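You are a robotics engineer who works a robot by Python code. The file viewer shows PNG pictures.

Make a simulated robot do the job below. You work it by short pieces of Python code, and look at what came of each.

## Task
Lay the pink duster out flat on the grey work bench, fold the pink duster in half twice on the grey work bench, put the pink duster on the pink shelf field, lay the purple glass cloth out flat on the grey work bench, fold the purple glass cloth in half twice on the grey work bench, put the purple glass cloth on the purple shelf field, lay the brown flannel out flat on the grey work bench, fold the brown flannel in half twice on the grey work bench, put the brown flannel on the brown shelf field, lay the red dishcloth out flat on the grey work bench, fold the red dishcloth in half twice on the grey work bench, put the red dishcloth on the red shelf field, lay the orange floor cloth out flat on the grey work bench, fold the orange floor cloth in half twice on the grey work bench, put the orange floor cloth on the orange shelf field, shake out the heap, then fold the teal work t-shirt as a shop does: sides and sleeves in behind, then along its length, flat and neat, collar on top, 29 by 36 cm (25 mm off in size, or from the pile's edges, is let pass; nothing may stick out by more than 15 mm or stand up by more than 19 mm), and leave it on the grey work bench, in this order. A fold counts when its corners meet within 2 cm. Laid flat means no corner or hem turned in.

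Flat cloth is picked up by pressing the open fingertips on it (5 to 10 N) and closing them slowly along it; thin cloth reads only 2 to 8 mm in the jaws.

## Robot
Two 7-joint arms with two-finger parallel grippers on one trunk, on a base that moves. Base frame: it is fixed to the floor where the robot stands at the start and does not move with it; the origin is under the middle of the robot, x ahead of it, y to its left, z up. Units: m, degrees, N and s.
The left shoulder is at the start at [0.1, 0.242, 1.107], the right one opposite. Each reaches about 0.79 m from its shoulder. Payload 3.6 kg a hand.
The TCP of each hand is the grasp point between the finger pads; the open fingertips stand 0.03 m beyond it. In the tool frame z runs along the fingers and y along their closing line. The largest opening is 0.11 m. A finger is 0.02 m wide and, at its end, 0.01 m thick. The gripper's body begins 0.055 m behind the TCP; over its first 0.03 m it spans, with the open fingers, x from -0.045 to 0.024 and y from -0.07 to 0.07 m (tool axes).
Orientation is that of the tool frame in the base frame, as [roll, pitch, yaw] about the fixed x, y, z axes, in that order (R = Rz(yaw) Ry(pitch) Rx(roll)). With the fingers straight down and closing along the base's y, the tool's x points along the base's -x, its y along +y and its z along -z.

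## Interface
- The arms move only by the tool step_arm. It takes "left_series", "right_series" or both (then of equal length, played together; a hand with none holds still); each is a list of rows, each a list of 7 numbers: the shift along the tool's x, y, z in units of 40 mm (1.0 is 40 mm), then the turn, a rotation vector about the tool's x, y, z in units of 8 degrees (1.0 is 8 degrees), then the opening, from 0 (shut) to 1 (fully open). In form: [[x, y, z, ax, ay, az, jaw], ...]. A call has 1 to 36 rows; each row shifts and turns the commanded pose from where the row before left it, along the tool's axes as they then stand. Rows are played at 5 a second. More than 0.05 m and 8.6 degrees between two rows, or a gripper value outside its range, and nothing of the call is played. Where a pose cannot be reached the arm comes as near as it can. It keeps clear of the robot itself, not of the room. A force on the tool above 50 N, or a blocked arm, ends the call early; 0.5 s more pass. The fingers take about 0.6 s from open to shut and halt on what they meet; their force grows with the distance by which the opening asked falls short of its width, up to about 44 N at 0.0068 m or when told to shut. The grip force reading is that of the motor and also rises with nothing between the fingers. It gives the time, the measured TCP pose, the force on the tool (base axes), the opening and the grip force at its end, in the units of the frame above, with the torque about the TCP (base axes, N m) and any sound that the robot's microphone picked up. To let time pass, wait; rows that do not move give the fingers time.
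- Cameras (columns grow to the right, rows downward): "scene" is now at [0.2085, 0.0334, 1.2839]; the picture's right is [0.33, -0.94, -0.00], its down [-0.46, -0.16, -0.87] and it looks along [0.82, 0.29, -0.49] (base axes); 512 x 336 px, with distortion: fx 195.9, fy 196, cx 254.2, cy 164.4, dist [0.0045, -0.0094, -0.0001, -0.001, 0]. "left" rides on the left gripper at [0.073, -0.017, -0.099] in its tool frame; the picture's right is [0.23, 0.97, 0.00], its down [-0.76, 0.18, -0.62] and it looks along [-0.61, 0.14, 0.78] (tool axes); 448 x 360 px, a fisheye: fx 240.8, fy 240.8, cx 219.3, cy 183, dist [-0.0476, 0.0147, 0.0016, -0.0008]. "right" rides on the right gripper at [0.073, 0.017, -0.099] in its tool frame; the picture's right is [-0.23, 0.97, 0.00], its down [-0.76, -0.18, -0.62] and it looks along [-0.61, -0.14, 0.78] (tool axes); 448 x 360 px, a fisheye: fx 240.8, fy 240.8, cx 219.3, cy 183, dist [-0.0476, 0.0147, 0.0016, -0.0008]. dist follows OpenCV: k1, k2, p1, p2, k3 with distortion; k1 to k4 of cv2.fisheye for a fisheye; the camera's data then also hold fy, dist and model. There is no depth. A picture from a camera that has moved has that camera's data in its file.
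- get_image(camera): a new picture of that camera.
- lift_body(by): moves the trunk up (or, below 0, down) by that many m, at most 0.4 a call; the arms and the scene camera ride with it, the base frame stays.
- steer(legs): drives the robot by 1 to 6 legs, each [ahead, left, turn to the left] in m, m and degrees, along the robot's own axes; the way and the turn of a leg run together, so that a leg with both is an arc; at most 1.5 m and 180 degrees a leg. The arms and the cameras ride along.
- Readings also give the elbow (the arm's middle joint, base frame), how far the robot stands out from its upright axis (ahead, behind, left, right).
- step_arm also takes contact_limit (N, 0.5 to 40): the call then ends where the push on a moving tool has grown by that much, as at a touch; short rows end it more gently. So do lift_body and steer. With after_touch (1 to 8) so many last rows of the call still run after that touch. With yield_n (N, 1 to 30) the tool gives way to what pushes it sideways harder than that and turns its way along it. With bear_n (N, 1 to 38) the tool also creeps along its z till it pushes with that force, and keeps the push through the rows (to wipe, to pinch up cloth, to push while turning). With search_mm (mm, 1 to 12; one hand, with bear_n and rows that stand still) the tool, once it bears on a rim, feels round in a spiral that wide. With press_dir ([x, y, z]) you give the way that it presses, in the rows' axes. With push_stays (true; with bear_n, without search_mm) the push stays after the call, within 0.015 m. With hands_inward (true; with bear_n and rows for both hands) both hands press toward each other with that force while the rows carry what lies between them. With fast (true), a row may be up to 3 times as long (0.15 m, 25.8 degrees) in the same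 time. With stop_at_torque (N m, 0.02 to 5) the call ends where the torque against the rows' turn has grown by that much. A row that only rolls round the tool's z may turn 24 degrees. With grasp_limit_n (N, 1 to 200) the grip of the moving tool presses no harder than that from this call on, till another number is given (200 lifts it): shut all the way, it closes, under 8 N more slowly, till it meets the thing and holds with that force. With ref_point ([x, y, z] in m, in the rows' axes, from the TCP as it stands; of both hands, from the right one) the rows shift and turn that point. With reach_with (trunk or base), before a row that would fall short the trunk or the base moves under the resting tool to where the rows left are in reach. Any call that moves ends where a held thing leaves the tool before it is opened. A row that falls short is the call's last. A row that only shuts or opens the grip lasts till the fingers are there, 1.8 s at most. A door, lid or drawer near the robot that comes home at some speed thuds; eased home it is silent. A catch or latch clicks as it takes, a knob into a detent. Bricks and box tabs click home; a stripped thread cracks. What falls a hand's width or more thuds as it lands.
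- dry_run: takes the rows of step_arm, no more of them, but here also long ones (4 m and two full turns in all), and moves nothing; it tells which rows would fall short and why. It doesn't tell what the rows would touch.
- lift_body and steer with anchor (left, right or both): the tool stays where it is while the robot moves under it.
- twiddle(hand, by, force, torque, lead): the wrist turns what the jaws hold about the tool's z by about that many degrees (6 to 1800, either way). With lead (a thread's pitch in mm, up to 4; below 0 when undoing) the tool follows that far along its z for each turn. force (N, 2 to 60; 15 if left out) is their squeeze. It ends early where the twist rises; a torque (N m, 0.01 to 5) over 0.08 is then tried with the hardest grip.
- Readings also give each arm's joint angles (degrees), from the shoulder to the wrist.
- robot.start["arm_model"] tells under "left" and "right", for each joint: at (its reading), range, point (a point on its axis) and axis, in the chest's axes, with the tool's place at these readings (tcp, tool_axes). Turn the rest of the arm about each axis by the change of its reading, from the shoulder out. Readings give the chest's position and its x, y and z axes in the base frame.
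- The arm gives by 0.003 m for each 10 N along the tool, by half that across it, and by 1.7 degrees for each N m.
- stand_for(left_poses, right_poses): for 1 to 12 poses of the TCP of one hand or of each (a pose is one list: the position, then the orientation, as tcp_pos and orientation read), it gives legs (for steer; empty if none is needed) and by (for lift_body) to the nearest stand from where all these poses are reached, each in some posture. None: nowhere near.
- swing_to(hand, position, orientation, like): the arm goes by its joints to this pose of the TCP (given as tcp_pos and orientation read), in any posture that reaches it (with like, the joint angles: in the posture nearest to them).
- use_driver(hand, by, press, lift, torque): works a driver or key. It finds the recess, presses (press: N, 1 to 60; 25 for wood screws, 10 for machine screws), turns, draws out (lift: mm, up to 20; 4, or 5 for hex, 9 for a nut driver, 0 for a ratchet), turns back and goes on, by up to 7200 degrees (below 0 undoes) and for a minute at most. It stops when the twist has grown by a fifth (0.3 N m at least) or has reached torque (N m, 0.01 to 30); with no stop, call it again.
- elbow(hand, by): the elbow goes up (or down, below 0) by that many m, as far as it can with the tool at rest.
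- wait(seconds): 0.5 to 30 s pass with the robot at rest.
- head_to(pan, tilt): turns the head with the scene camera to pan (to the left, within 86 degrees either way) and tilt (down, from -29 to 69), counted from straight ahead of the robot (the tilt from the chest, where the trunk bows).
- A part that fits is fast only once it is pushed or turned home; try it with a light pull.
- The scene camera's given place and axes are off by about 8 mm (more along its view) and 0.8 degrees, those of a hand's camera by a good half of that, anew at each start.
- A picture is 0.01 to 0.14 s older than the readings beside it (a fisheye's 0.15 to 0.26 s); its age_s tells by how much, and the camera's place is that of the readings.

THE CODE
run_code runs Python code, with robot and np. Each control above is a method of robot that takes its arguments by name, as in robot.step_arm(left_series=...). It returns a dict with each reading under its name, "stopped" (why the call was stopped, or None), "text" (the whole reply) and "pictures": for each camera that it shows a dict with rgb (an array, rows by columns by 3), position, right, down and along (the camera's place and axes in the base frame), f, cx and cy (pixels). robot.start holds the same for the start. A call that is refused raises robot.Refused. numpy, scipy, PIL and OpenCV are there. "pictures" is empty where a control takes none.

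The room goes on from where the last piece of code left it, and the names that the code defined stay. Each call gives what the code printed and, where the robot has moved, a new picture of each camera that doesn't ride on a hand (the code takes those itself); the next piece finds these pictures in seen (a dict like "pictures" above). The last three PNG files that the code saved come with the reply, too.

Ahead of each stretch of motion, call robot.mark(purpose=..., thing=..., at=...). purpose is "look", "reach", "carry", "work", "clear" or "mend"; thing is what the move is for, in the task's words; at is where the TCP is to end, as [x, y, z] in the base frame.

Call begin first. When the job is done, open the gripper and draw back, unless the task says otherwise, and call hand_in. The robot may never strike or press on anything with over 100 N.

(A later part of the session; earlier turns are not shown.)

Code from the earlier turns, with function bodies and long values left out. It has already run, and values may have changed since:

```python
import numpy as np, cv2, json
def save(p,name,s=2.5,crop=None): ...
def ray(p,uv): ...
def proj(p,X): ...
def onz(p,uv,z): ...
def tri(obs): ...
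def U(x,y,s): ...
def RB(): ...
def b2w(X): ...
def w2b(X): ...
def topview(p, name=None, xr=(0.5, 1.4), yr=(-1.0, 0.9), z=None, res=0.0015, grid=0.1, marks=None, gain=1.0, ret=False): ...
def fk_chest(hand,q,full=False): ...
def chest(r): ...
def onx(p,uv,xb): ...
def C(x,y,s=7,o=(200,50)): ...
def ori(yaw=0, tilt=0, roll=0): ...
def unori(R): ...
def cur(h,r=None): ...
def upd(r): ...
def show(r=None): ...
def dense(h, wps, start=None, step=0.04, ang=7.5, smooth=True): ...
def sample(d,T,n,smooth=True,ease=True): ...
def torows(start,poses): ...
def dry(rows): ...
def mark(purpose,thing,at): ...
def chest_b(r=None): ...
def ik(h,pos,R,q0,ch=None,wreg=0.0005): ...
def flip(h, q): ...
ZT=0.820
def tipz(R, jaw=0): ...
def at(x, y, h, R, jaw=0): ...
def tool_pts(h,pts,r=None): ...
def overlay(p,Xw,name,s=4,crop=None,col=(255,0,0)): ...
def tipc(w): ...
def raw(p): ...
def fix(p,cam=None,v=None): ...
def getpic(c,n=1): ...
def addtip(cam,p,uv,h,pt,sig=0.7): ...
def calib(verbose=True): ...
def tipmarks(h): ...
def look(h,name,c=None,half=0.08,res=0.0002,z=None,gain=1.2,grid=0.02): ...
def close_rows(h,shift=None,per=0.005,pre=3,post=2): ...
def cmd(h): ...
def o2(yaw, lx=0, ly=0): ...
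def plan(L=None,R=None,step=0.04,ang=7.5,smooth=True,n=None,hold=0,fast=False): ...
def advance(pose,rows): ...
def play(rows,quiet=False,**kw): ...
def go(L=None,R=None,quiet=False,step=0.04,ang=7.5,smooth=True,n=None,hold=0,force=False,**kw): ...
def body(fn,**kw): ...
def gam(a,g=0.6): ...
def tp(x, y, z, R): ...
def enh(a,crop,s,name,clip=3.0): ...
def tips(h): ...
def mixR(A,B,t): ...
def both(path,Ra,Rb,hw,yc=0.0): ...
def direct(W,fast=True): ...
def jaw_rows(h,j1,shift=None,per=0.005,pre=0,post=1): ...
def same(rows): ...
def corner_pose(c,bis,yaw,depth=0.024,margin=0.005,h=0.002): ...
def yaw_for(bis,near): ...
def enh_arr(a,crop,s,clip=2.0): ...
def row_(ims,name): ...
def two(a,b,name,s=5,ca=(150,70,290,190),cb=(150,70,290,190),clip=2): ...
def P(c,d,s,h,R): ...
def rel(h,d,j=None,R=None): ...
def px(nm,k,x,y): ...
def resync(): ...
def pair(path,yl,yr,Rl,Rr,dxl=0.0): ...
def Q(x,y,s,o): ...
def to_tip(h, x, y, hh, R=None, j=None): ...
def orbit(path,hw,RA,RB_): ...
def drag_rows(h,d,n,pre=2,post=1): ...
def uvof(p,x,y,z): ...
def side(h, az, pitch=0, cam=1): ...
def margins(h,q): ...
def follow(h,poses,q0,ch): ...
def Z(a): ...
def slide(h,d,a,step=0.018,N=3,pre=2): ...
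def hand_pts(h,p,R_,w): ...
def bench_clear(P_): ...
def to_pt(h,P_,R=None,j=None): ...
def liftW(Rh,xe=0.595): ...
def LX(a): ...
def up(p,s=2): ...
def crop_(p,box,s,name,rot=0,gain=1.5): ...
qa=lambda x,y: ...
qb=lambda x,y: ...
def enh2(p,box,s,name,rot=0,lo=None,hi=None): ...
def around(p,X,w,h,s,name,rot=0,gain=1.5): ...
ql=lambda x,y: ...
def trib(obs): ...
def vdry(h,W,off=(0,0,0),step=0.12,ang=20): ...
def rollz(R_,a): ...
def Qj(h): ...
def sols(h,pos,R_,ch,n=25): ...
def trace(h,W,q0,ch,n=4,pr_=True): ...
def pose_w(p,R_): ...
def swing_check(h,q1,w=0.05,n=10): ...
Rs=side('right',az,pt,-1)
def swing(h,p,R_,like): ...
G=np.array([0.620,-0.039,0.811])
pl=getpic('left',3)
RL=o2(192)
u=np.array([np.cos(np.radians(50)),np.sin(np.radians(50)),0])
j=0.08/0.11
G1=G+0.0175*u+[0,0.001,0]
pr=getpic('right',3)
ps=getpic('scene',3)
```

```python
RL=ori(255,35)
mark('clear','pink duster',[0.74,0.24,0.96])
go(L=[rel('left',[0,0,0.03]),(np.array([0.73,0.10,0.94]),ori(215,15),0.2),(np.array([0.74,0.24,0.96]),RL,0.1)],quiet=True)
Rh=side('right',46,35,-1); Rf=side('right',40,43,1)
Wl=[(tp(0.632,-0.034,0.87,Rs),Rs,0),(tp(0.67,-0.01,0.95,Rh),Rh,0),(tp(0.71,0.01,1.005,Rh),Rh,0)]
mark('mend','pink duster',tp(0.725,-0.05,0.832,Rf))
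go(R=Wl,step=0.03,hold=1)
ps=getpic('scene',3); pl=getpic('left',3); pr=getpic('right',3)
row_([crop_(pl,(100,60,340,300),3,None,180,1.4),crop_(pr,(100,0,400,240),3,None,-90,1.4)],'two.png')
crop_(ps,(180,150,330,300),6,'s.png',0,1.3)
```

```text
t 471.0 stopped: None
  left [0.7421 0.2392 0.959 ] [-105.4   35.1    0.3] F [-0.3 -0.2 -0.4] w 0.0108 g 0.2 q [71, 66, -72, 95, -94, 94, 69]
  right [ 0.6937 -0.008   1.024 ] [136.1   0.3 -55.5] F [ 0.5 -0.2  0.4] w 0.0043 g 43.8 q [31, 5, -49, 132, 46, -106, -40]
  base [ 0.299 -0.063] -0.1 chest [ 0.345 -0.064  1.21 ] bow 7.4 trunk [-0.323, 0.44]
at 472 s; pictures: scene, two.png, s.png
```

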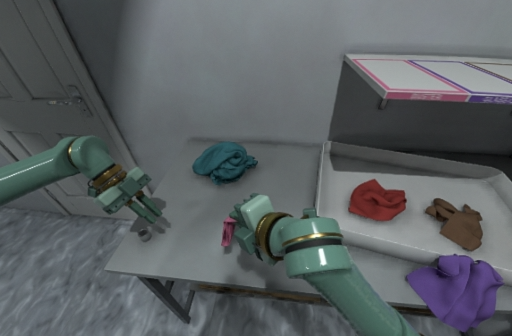

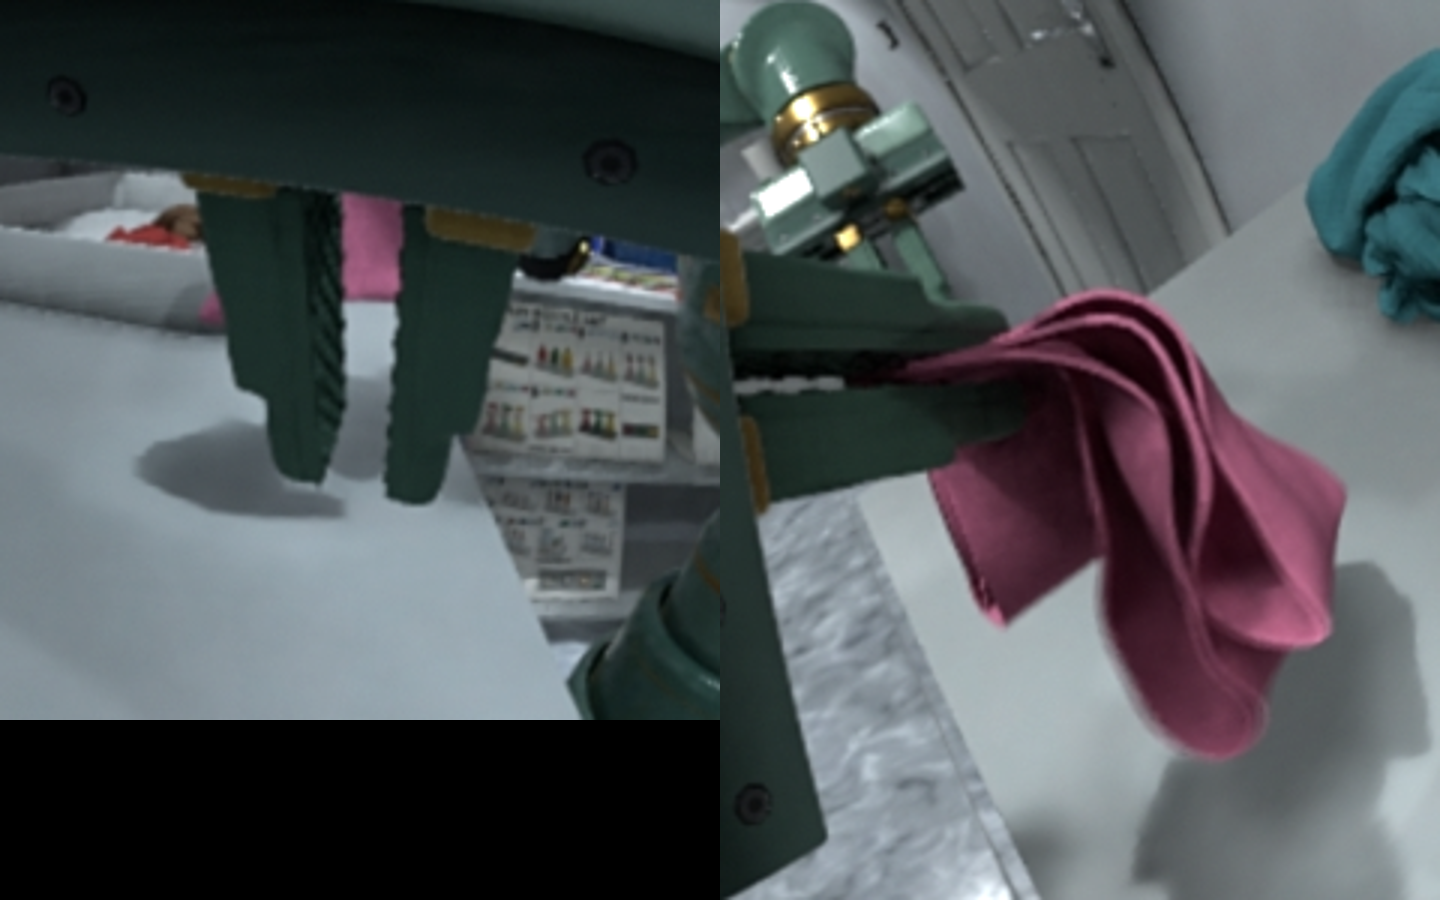

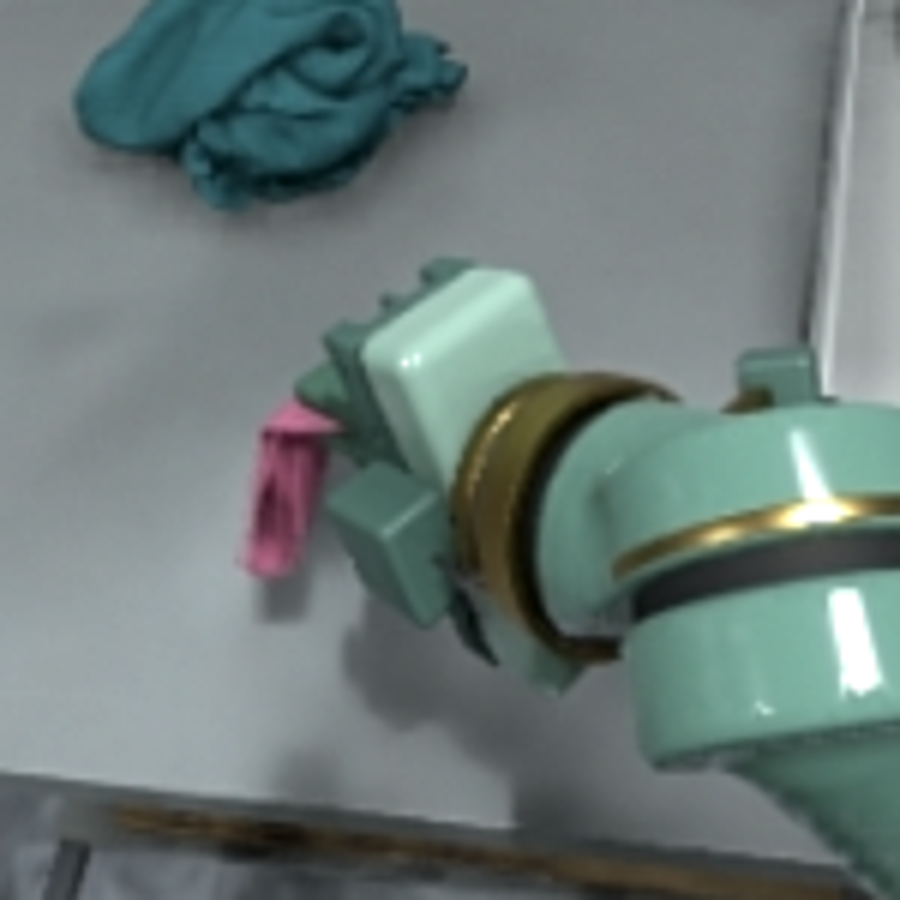

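```python
Rm=rollz(side('right',43,45,-1),90)
Wl=[(tp(0.745,0.03,1.005,Rm),Rm,0),(tp(0.78,0.05,0.99,Rf),Rf,0)]
go(R=Wl,step=0.03,hold=2)
ps=getpic('scene',3); pl=getpic('left',3); pr=getpic('right',3)
row_([crop_(pl,(100,60,340,300),3,None,180,1.4),crop_(pr,(40,0,340,240),3,None,90,1.4)],'two.png')
crop_(ps,(160,130,310,280),6,'s.png',0,1.3)
```

```text
t 478.1 stopped: None
  left [0.7421 0.2393 0.9589] [-105.4   35.1    0.3] F [-0.5 -0.4 -0.1] w 0.0108 g 0.1 q [71, 66, -72, 95, -94, 94, 69]
  right [0.7634 0.0356 1.0127] [-50.    0.2  47.1] F [ 0.1 -0.2  0. ] w 0.0043 g 44.3 q [34, -12, -42, 110, 41, -111, 134]
  base [ 0.299 -0.063] -0.1 chest [ 0.345 -0.063  1.208] bow 7.4 trunk [-0.323, 0.44]
at 478 s; pictures: scene, two.png, s.png
```

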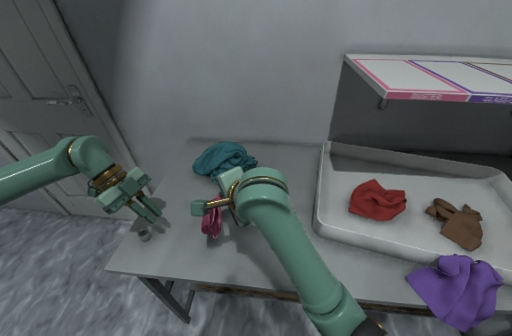

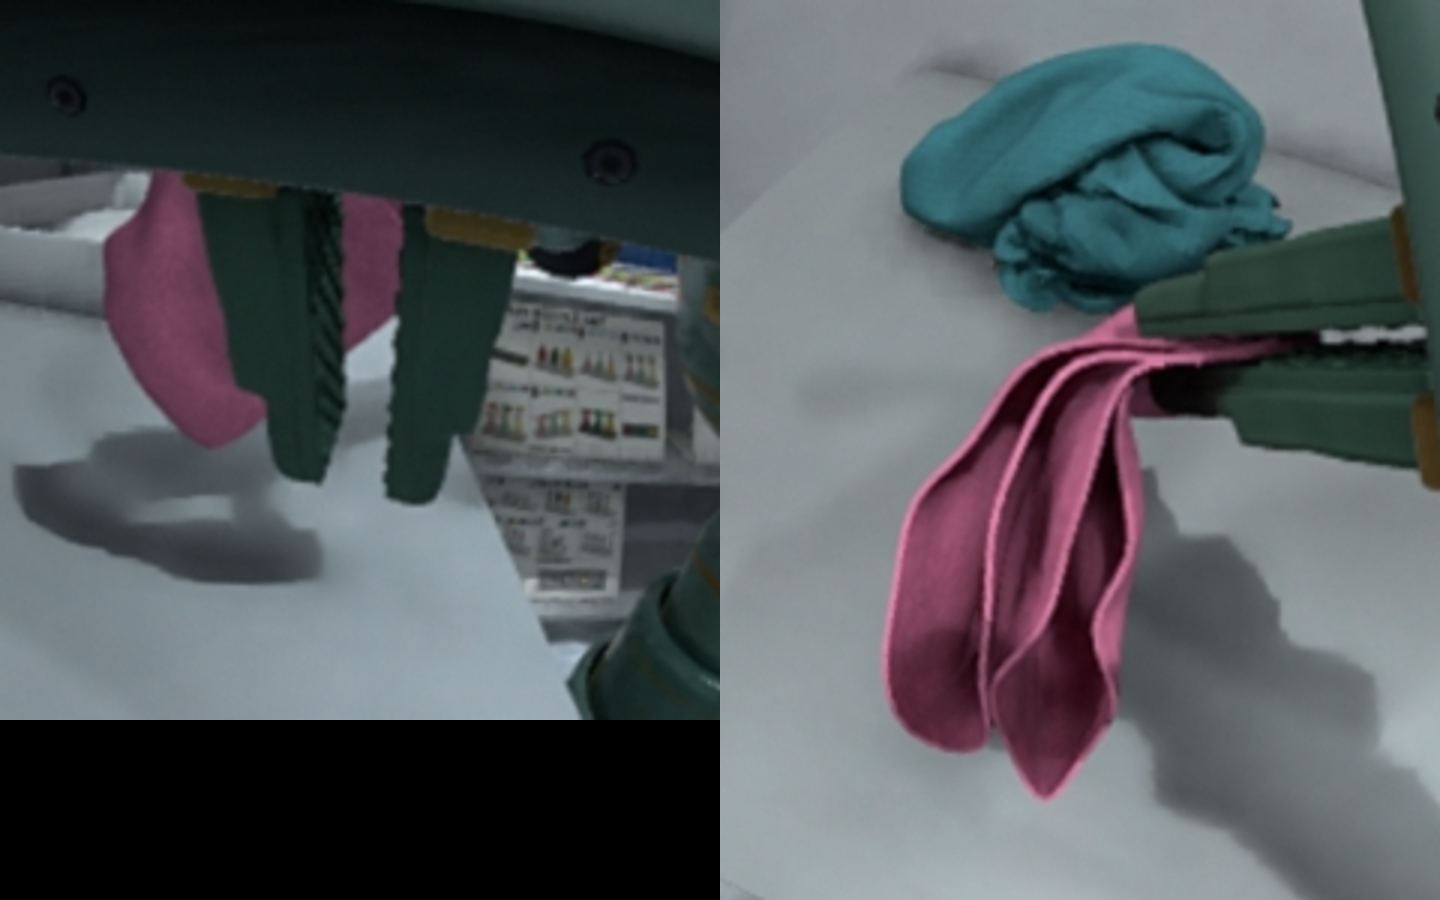

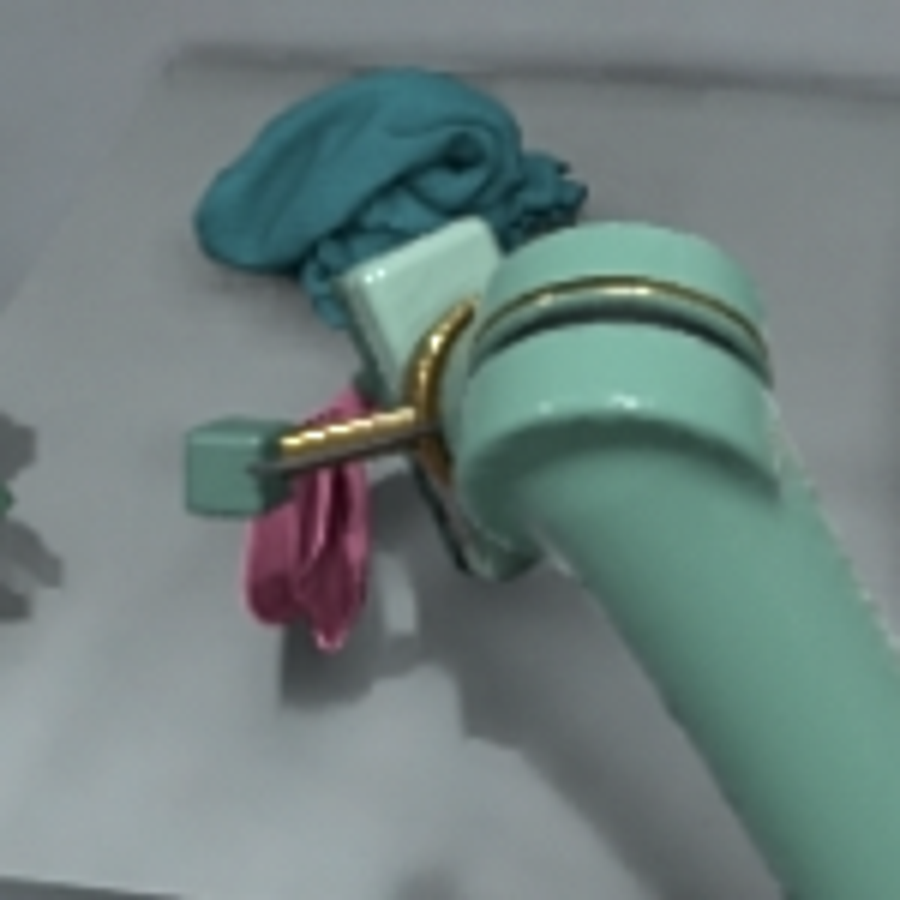

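```python
v=np.array([np.cos(np.radians(68)),np.sin(np.radians(68))]); E=np.array([0.73,-0.075])
Wl=[(tp(*(E+v*s),ZT+h,Rf),Rf,0) for s,h in[(0.128,0.135),(0.10,0.105),(0.065,0.07),(0.03,0.037),(0.0,0.014)]]
print(bench_clear(hand_pts('right',Wl[-1][0],Rf,0.004)))
go(R=Wl,step=0.018,hold=1)
ps=getpic('scene',3); pl=getpic('left',3); pr=getpic('right',3)
row_([crop_(pl,(100,60,340,300),3,None,180,1.4),crop_(pr,(40,0,340,240),3,None,90,1.4)],'two.png')
crop_(ps,(180,170,330,300),6,'s.png',0,1.3)
```

```text
(0.0052, 24)
t 481.4 stopped: None
  left [0.7421 0.241  0.9601] [-105.4   35.1    0.3] F [ 0.1 -0.6  1.2] w 0.0108 g 0.1 q [71, 66, -72, 95, -94, 94, 69]
  right [ 0.7134 -0.0906  0.8569] [-49.8  -0.1  47.4] F [-1.3 -0.1  0.5] w 0.0043 g 44.1 q [14, 20, -43, 120, 33, -75, 122]
  base [ 0.299 -0.063] -0.1 chest [ 0.345 -0.064  1.211] bow 7.3 trunk [-0.323, 0.44]
at 481 s; pictures: scene, two.png, s.png
```

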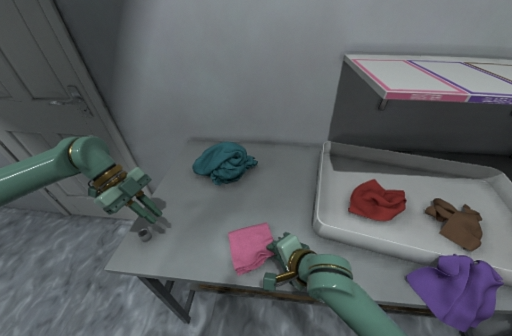

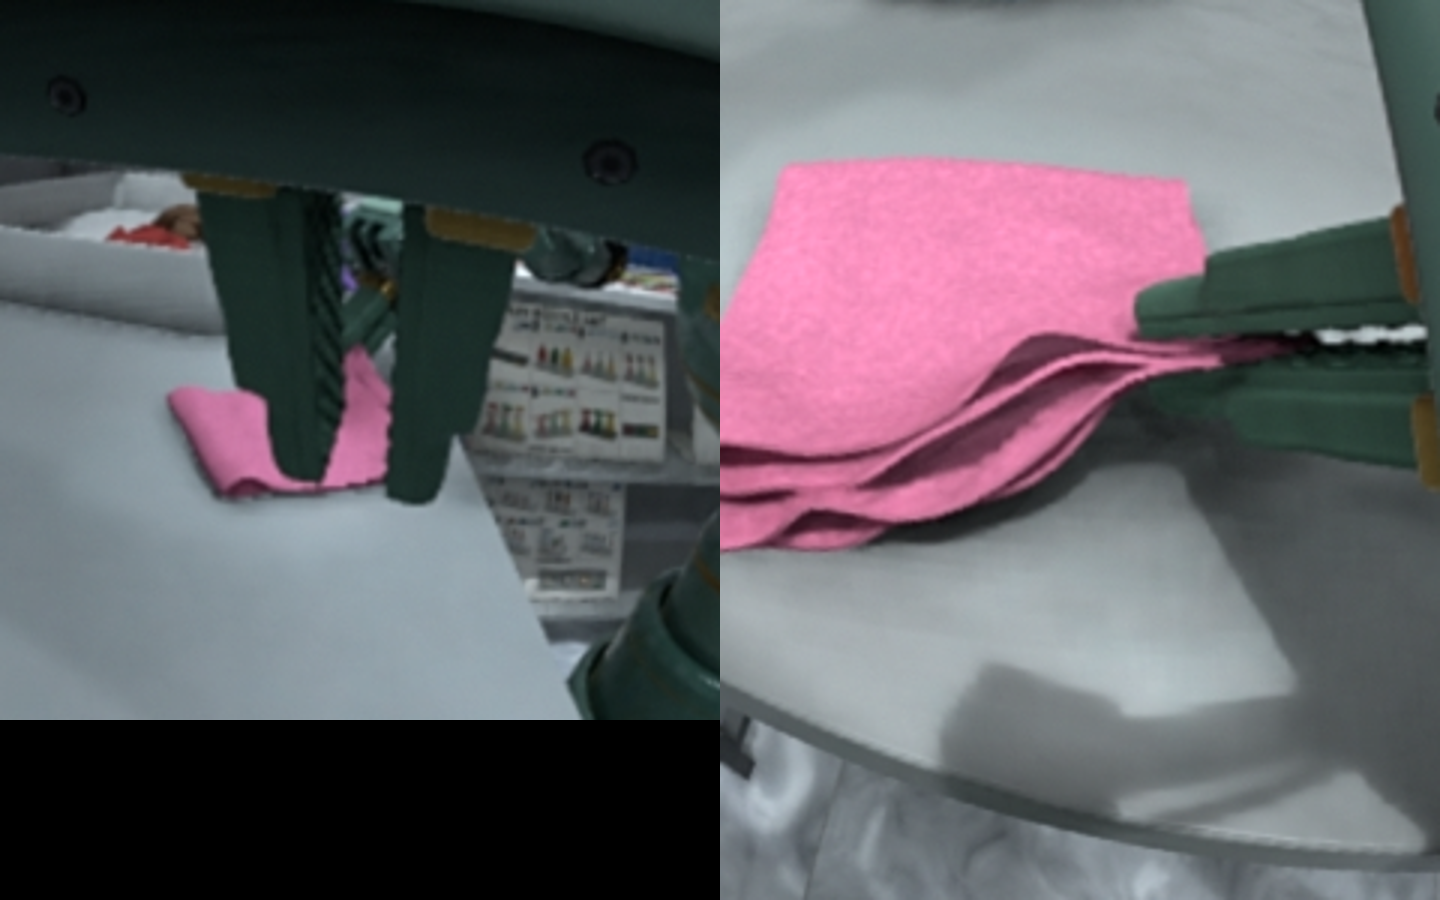

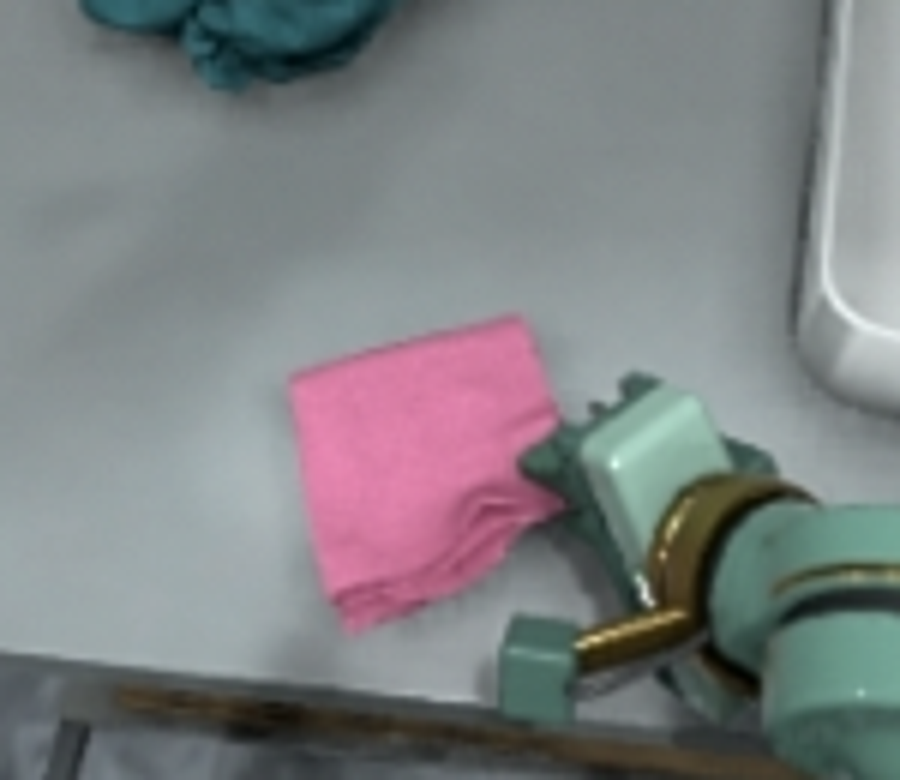

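```python
Rg=side('right',55,43,1); u=np.array([np.cos(np.radians(55)),np.sin(np.radians(55)),0])
E2=np.array([0.716,-0.088,ZT+0.0135])
go(R=[to_pt('right',E2,Rg,0)],step=0.012,quiet=True)
mark('clear','pink duster',tp(*(E2-0.07*u+[0,0,0.03]),Rg))
go(R=[to_pt('right',E2+[0,0,0.003],Rg,0.014/0.11)],hold=1,quiet=True)
go(R=[to_pt('right',E2-0.045*u+[0,0,0.004],Rg,0.014/0.11),to_pt('right',E2-0.07*u+[0,0,0.012],Rg,0.014/0.11)],step=0.012,hold=3)
ps=getpic('scene',4); pl=getpic('left',3); pr=getpic('right',4)
crop_(pr,(100,20,300,200),5,'r.png',90,1.2)
topview(ps,'t.png',xr=(0.6,0.85),yr=(-0.2,0.1),res=0.0003,grid=0.05,z=ZT+0.006)
```

```text
t 485.1 stopped: None
  left [0.7421 0.2409 0.9602] [-105.4   35.1    0.3] F [-0.   0.3  0.2] w 0.0108 g 0.1 q [71, 66, -72, 95, -94, 94, 69]
  right [ 0.663  -0.1631  0.8658] [-35.2  -0.1  47.4] F [ 0.  -0.3  0.3] w 0.0145 g 0.0 q [12, 43, -41, 130, 52, -62, 106]
  base [ 0.299 -0.063] -0.1 chest [ 0.345 -0.064  1.211] bow 7.3 trunk [-0.323, 0.44]
at 485 s; pictures: scene, r.png, t.png
```

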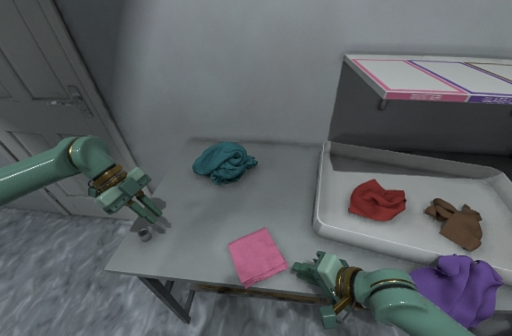

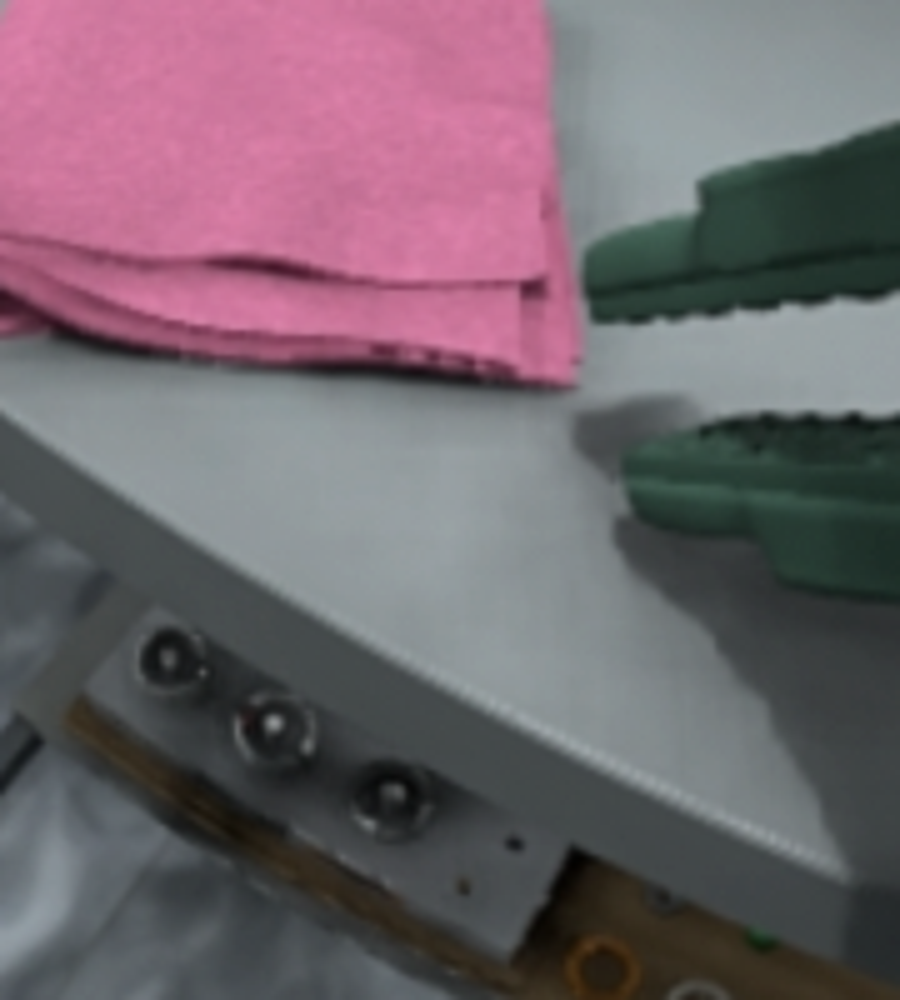

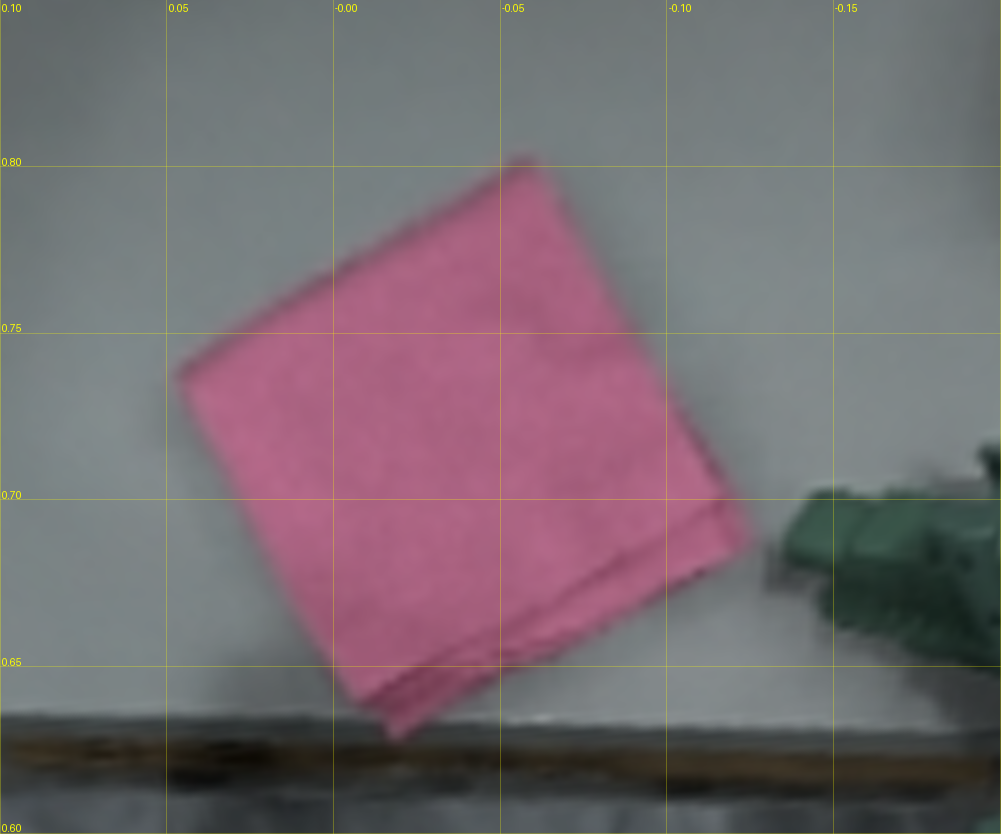

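```python
ps=getpic('scene',10); pr=getpic('right',8)
# crop (100,20,300,200) x5 turned 90 ccw: (X,Y)->u=300-Y/5, v=20+X/5
qr=lambda X,Y:(300-Y/5-.5,20+X/5-.5)
for n,uv in dict(C=(545,277),D=(520,362),B=(578,385),A=(582,357)).items():
    print(n,[np.round(w2b(onz(pr,qr(*uv),ZT+h)[0])[:2],4) for h in(0.002,0.006,0.010,0.014)])
print(np.round(w2b(pr['position']),3),np.round(w2b(ps['position']),3))
enh2(pr,(205,100,265,150),18,'r.png',90,60,200)
enh2(ps,(265,245,300,280),28,'s.png',0,90,190)
```

```text
C [array([ 0.7125, -0.1108]), array([ 0.7077, -0.1127]), array([ 0.7029, -0.1146]), array([ 0.698 , -0.1165])]
D [array([ 0.6917, -0.1175]), array([ 0.6875, -0.1192]), array([ 0.6834, -0.1209]), array([ 0.6792, -0.1226])]
B [array([ 0.6925, -0.1272]), array([ 0.6883, -0.1286]), array([ 0.6841, -0.13  ]), array([ 0.6799, -0.1313])]
A [array([ 0.6985, -0.1249]), array([ 0.6941, -0.1263]), array([ 0.6898, -0.1278]), array([ 0.6854, -0.1292])]
[ 0.564 -0.169  0.945] [ 0.458 -0.057  1.372]
at 485 s; pictures: r.png, s.png
```

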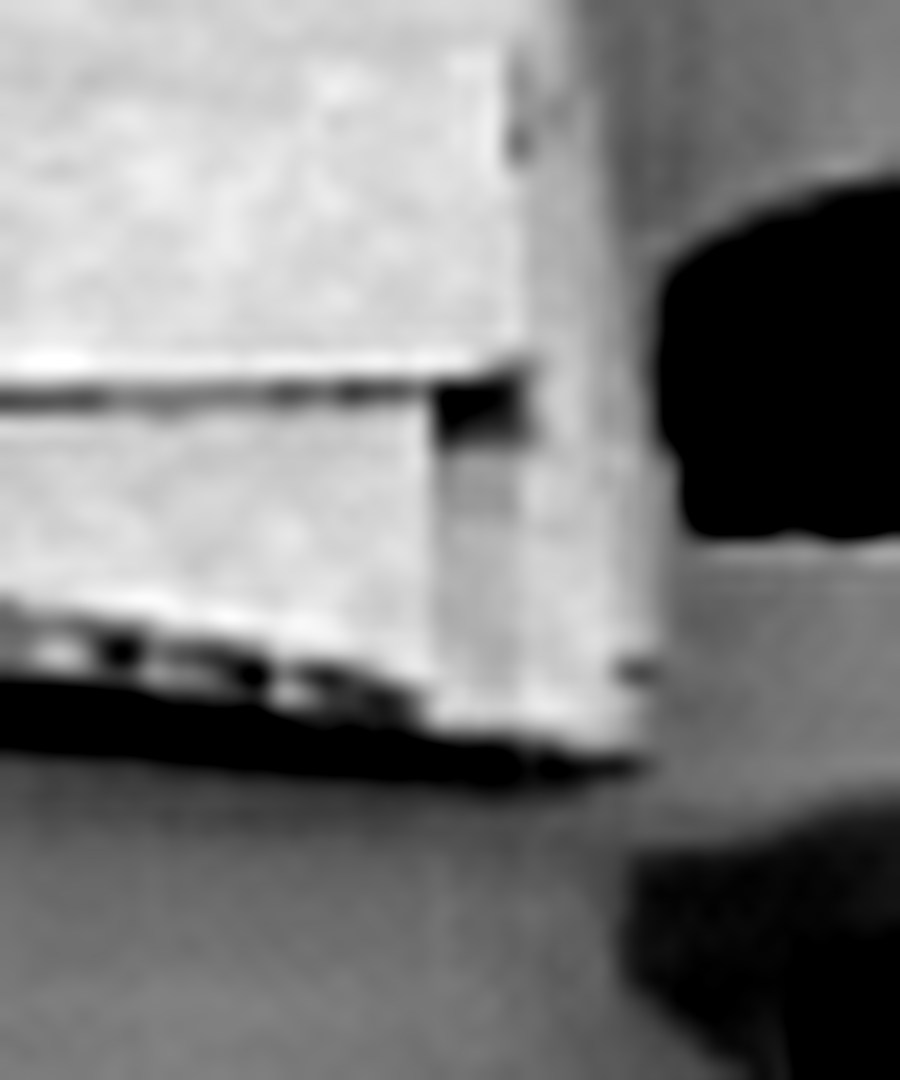

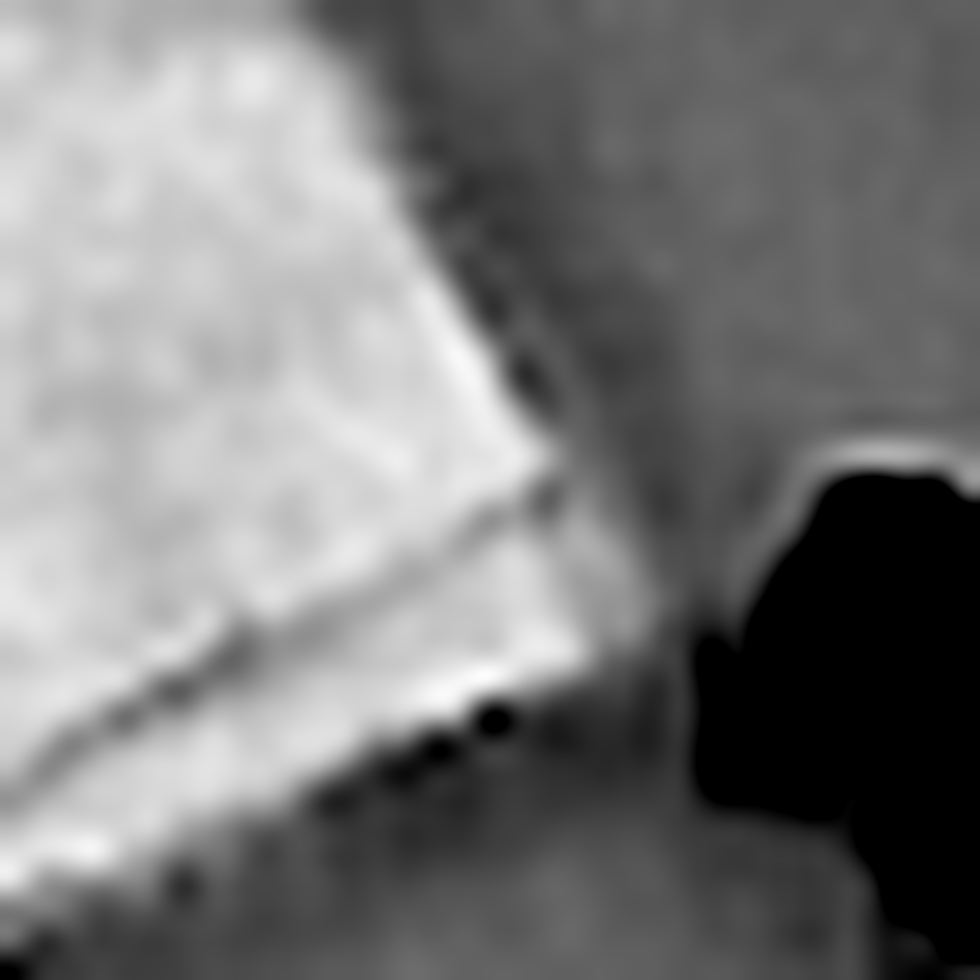

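```python
qr=lambda X,Y:(265-Y/18-.5,100+X/18-.5); qs=lambda X,Y:(265+X/28-.5,245+Y/28-.5)
T={}
for n,a,b in [('C',(528,360),(560,465)),('D',(432,690),(597,660)),('B',(645,760),(668,622))]:
    T[n]=trib([(pr,qr(*a)),(ps,qs(*b))]); print(n,T[n], np.round(w2b(onz(ps,qs(*b),ZT+0.008)[0]),4))
print(np.linalg.norm(T['C'][0]-T['B'][0]),np.linalg.norm(T['C'][0]-T['D'][0]))
```

```text
C (array([ 0.6986, -0.1162,  0.8338]), array([0.4, 0.1])) [ 0.701  -0.1166  0.828 ]
D (array([ 0.6837, -0.1201,  0.8281]), array([1.1, 0.3])) [ 0.6831 -0.1195  0.828 ]
B (array([ 0.6895, -0.1276,  0.824 ]), array([1.2, 0.3])) [ 0.6872 -0.1263  0.828 ]
0.01757299063904606 0.016422849935379704
at 485 s; pictures: none, as the robot has not moved
```

```python
RL=o2(228); j=0.05/0.11
Rs=side('right',50,25,-1); Rm=rollz(side('right',53,36,-1),90)
mark('reach','pink duster',at(0.7145,-0.039,0.005,RL,j))
Lw=[(at(0.725,0.08,0.08,ori(240,14)),ori(240,14),0.3),(at(0.715,-0.035,0.035,RL),RL,j),to_tip('left',0.7145,-0.039,0.007,RL,j)]
Rw=[(tp(0.615,-0.17,0.875,Rm),Rm,0.3),(tp(0.57,-0.14,0.84,Rs),Rs,0.5),to_pt('right',[0.562,-0.118,0.815],Rs,0.7)]
go(L=Lw,R=Rw,quiet=True)
mark('work','pink duster',at(0.7145,-0.03,0.005,o2(184),j))
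slide('left',(0.0,0.009),-44,step=0.012)
go(L=[rel('left',[0,0,0.022])],hold=5,quiet=True)
ps=getpic('scene',4); pr=getpic('right',4); pl=getpic('left',3)
topview(ps,'t.png',xr=(0.55,0.85),yr=(-0.2,0.1),res=0.0003,grid=0.05,z=ZT+0.006)
up(pl,2).save('l.png')
```

```text
t 493.3 stopped: None
  left [ 0.7135 -0.0312  0.8545] [-1.76e+02 -3.00e-01  1.00e-01] F [ 0.6 -0.2  4.3] w 0.05 g 0.1 q [83, 17, -103, 98, -133, 89, 63]
  right [ 0.5451 -0.1392  0.8275] [139.8   0.2 -65.6] F [-0.   0.3  0.1] w 0.0773 g 0.0 q [7, 53, -75, 129, -41, -33, -10]
  base [ 0.299 -0.063] -0.1 chest [ 0.344 -0.065  1.211] bow 7.3 trunk [-0.323, 0.44]
at 495 s; pictures: scene, t.png, l.png
```

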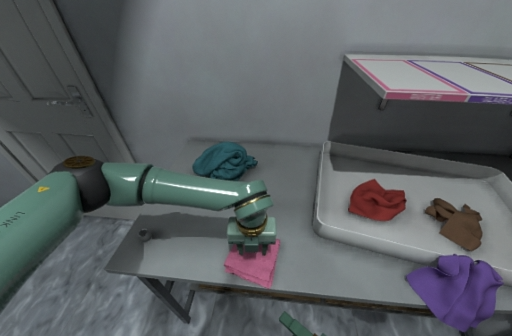

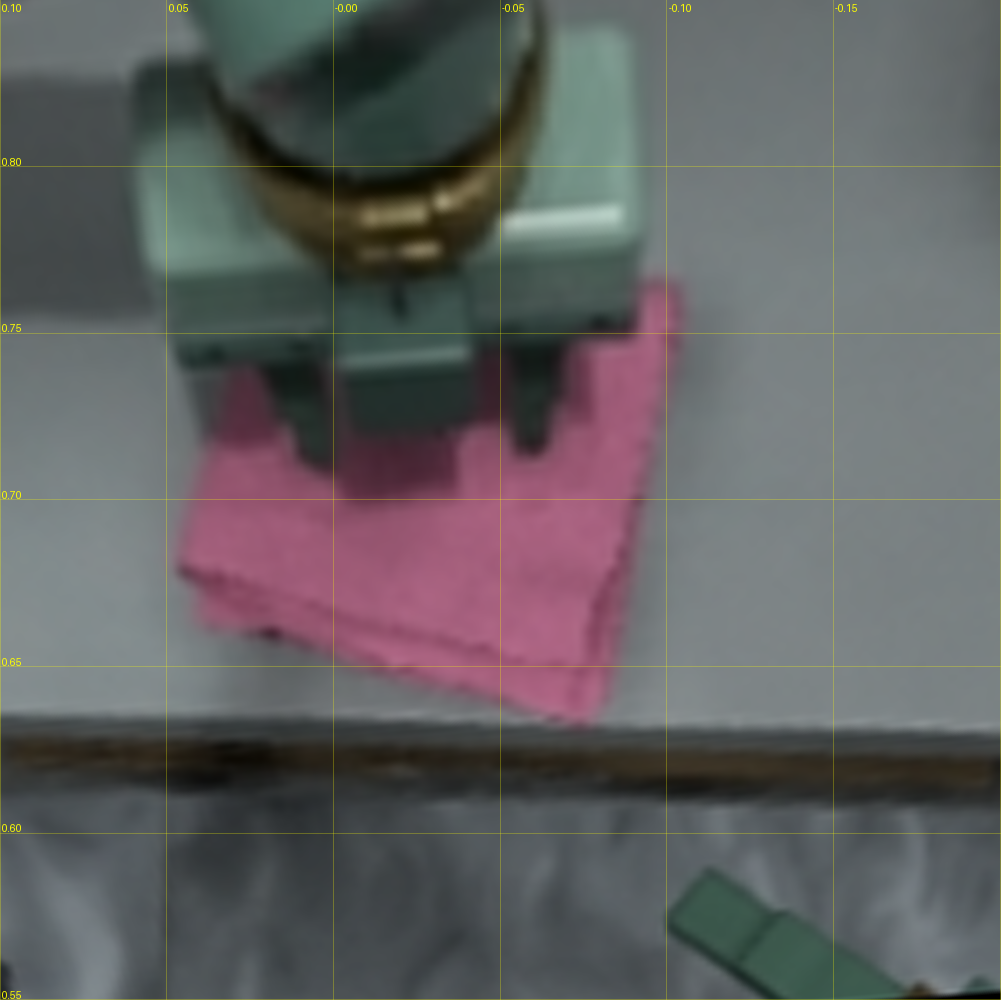

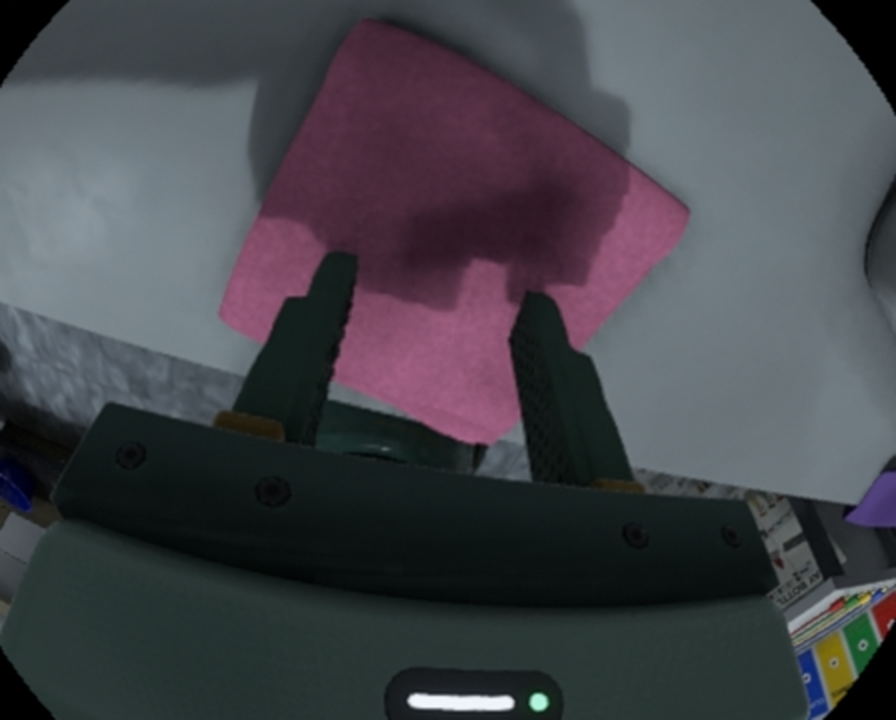

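```python
mark('work','pink duster',at(0.672,-0.022,0.005,o2(184),j))
go(L=[to_tip('left',0.708,-0.030,0.007)],step=0.02,quiet=True)
slide('left',(-0.036,0.008),0,step=0.012)
j=0.08/0.11; u=np.array([np.cos(np.radians(50)),np.sin(np.radians(50)),0])
pr=getpic('right',3); crop_(pr,(80,20,340,240),4,'r.png',-90,1.5)
ps=getpic('scene',3); topview(ps,'t.png',xr=(0.5,0.8),yr=(-0.2,0.15),res=0.0004,grid=0.05,z=ZT+0.0)
```

```text
t 496.7 stopped: None
  left [ 0.6721 -0.0226  0.8539] [-1.758e+02 -4.000e-01  1.000e-01] F [ 1.8 -0.1  3.1] w 0.0501 g 0.1 q [82, 20, -105, 108, -137, 91, 70]
  right [ 0.5452 -0.1392  0.8274] [139.8   0.2 -65.6] F [-0.4 -0.2 -0.5] w 0.0773 g 0.0 q [7, 53, -75, 129, -41, -33, -10]
  base [ 0.299 -0.063] -0.1 chest [ 0.344 -0.065  1.211] bow 7.3 trunk [-0.324, 0.439]
at 497 s; pictures: scene, r.png, t.png
```

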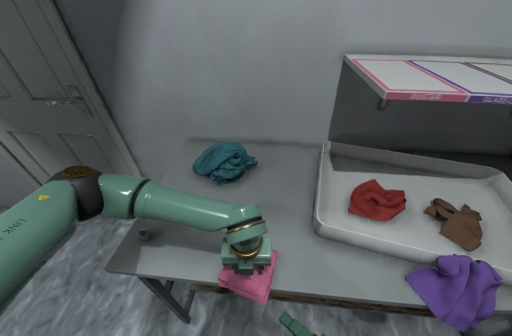

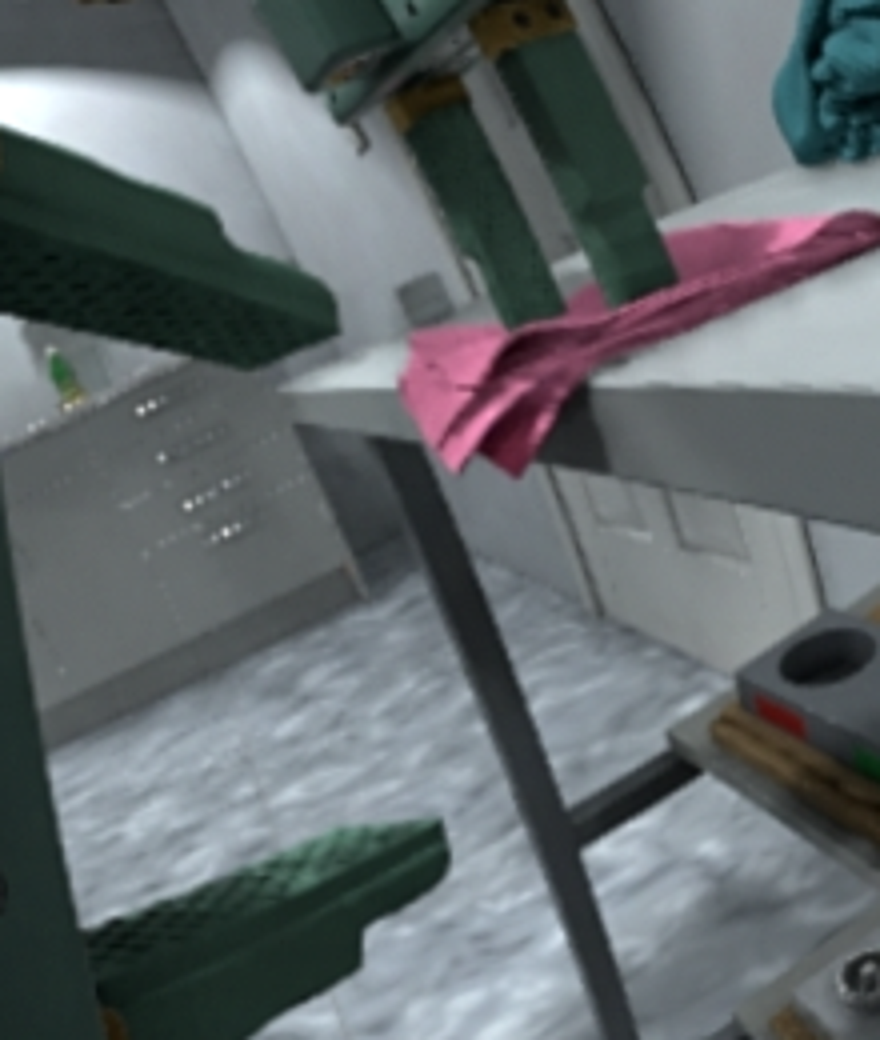

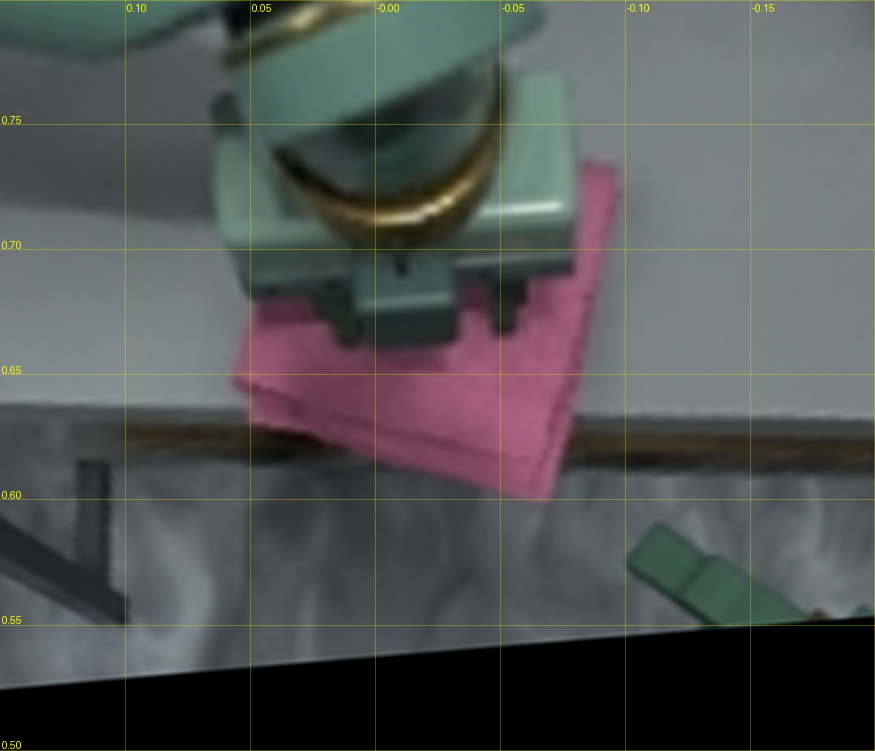

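```python
slide('left',(-0.005,0.0),0,step=0.012,pre=0)
G=np.array([0.620,-0.0425,0.811]); G1=G+0.0175*u
mark('reach','pink duster',tp(0.619,-0.044,0.824,Rs))
RL=ori(215,15)
go(L=[rel('left',[0.003,0,0.03]),(np.array([0.70,0.10,0.94]),ori(200,8),0.3),(np.array([0.70,0.18,0.96]),RL,0.2)],R=[to_pt('right',[0.572,-0.10,0.811],Rs,j),to_pt('right',G-0.01*u,Rs,j),to_pt('right',G1,Rs,j)],step=0.03,quiet=True)
pr0=getpic('right',2)
play({'right':close_rows('right',shift=tuple(-0.0205*u+[0,0,0.013]),pre=0,post=3,per=0.009)})
pr=getpic('right',3); row_([crop_(pr0,(100,40,320,220),4,None,-90,1.5),crop_(pr,(100,40,320,220),4,None,-90,1.5)],'r.png')
ps=getpic('scene',3); topview(ps,'t.png',xr=(0.5,0.8),yr=(-0.2,0.15),res=0.0004,grid=0.05,z=ZT+0.004)
print(tips('right'))
```

```text
t 497.6 stopped: None
  left [ 0.6668 -0.0219  0.8535] [-1.758e+02 -4.000e-01  1.000e-01] F [1.9 1.1 3.9] w 0.05 g 0.0 q [82, 20, -105, 109, -138, 91, 71]
  right [ 0.5452 -0.1392  0.8274] [139.8   0.2 -65.6] F [-0.2  0.3  0.4] w 0.0773 g 0.1 q [7, 53, -75, 129, -41, -33, -10]
  base [ 0.299 -0.063] -0.1 chest [ 0.345 -0.064  1.211] bow 7.3 trunk [-0.324, 0.439]
t 502.6 stopped: None
  left [0.7011 0.1793 0.9591] [-145.4   15.2   -0.3] F [-0.4  0.2 -0.4] w 0.022 g 0.1 q [91, 58, -94, 112, -113, 100, 57]
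  right [ 0.601  -0.0671  0.8393] [139.9   0.3 -65.4] F [0.6 0.9 2. ] w 0.0045 g 40.2 q [21, 39, -79, 124, -18, -43, -22]
  base [ 0.299 -0.063] -0.1 chest [ 0.344 -0.064  1.21 ] bow 7.3 trunk [-0.324, 0.439]
[ 0.61852657 -0.04622619  0.82681175]
at 503 s; pictures: scene, r.png, t.png
```

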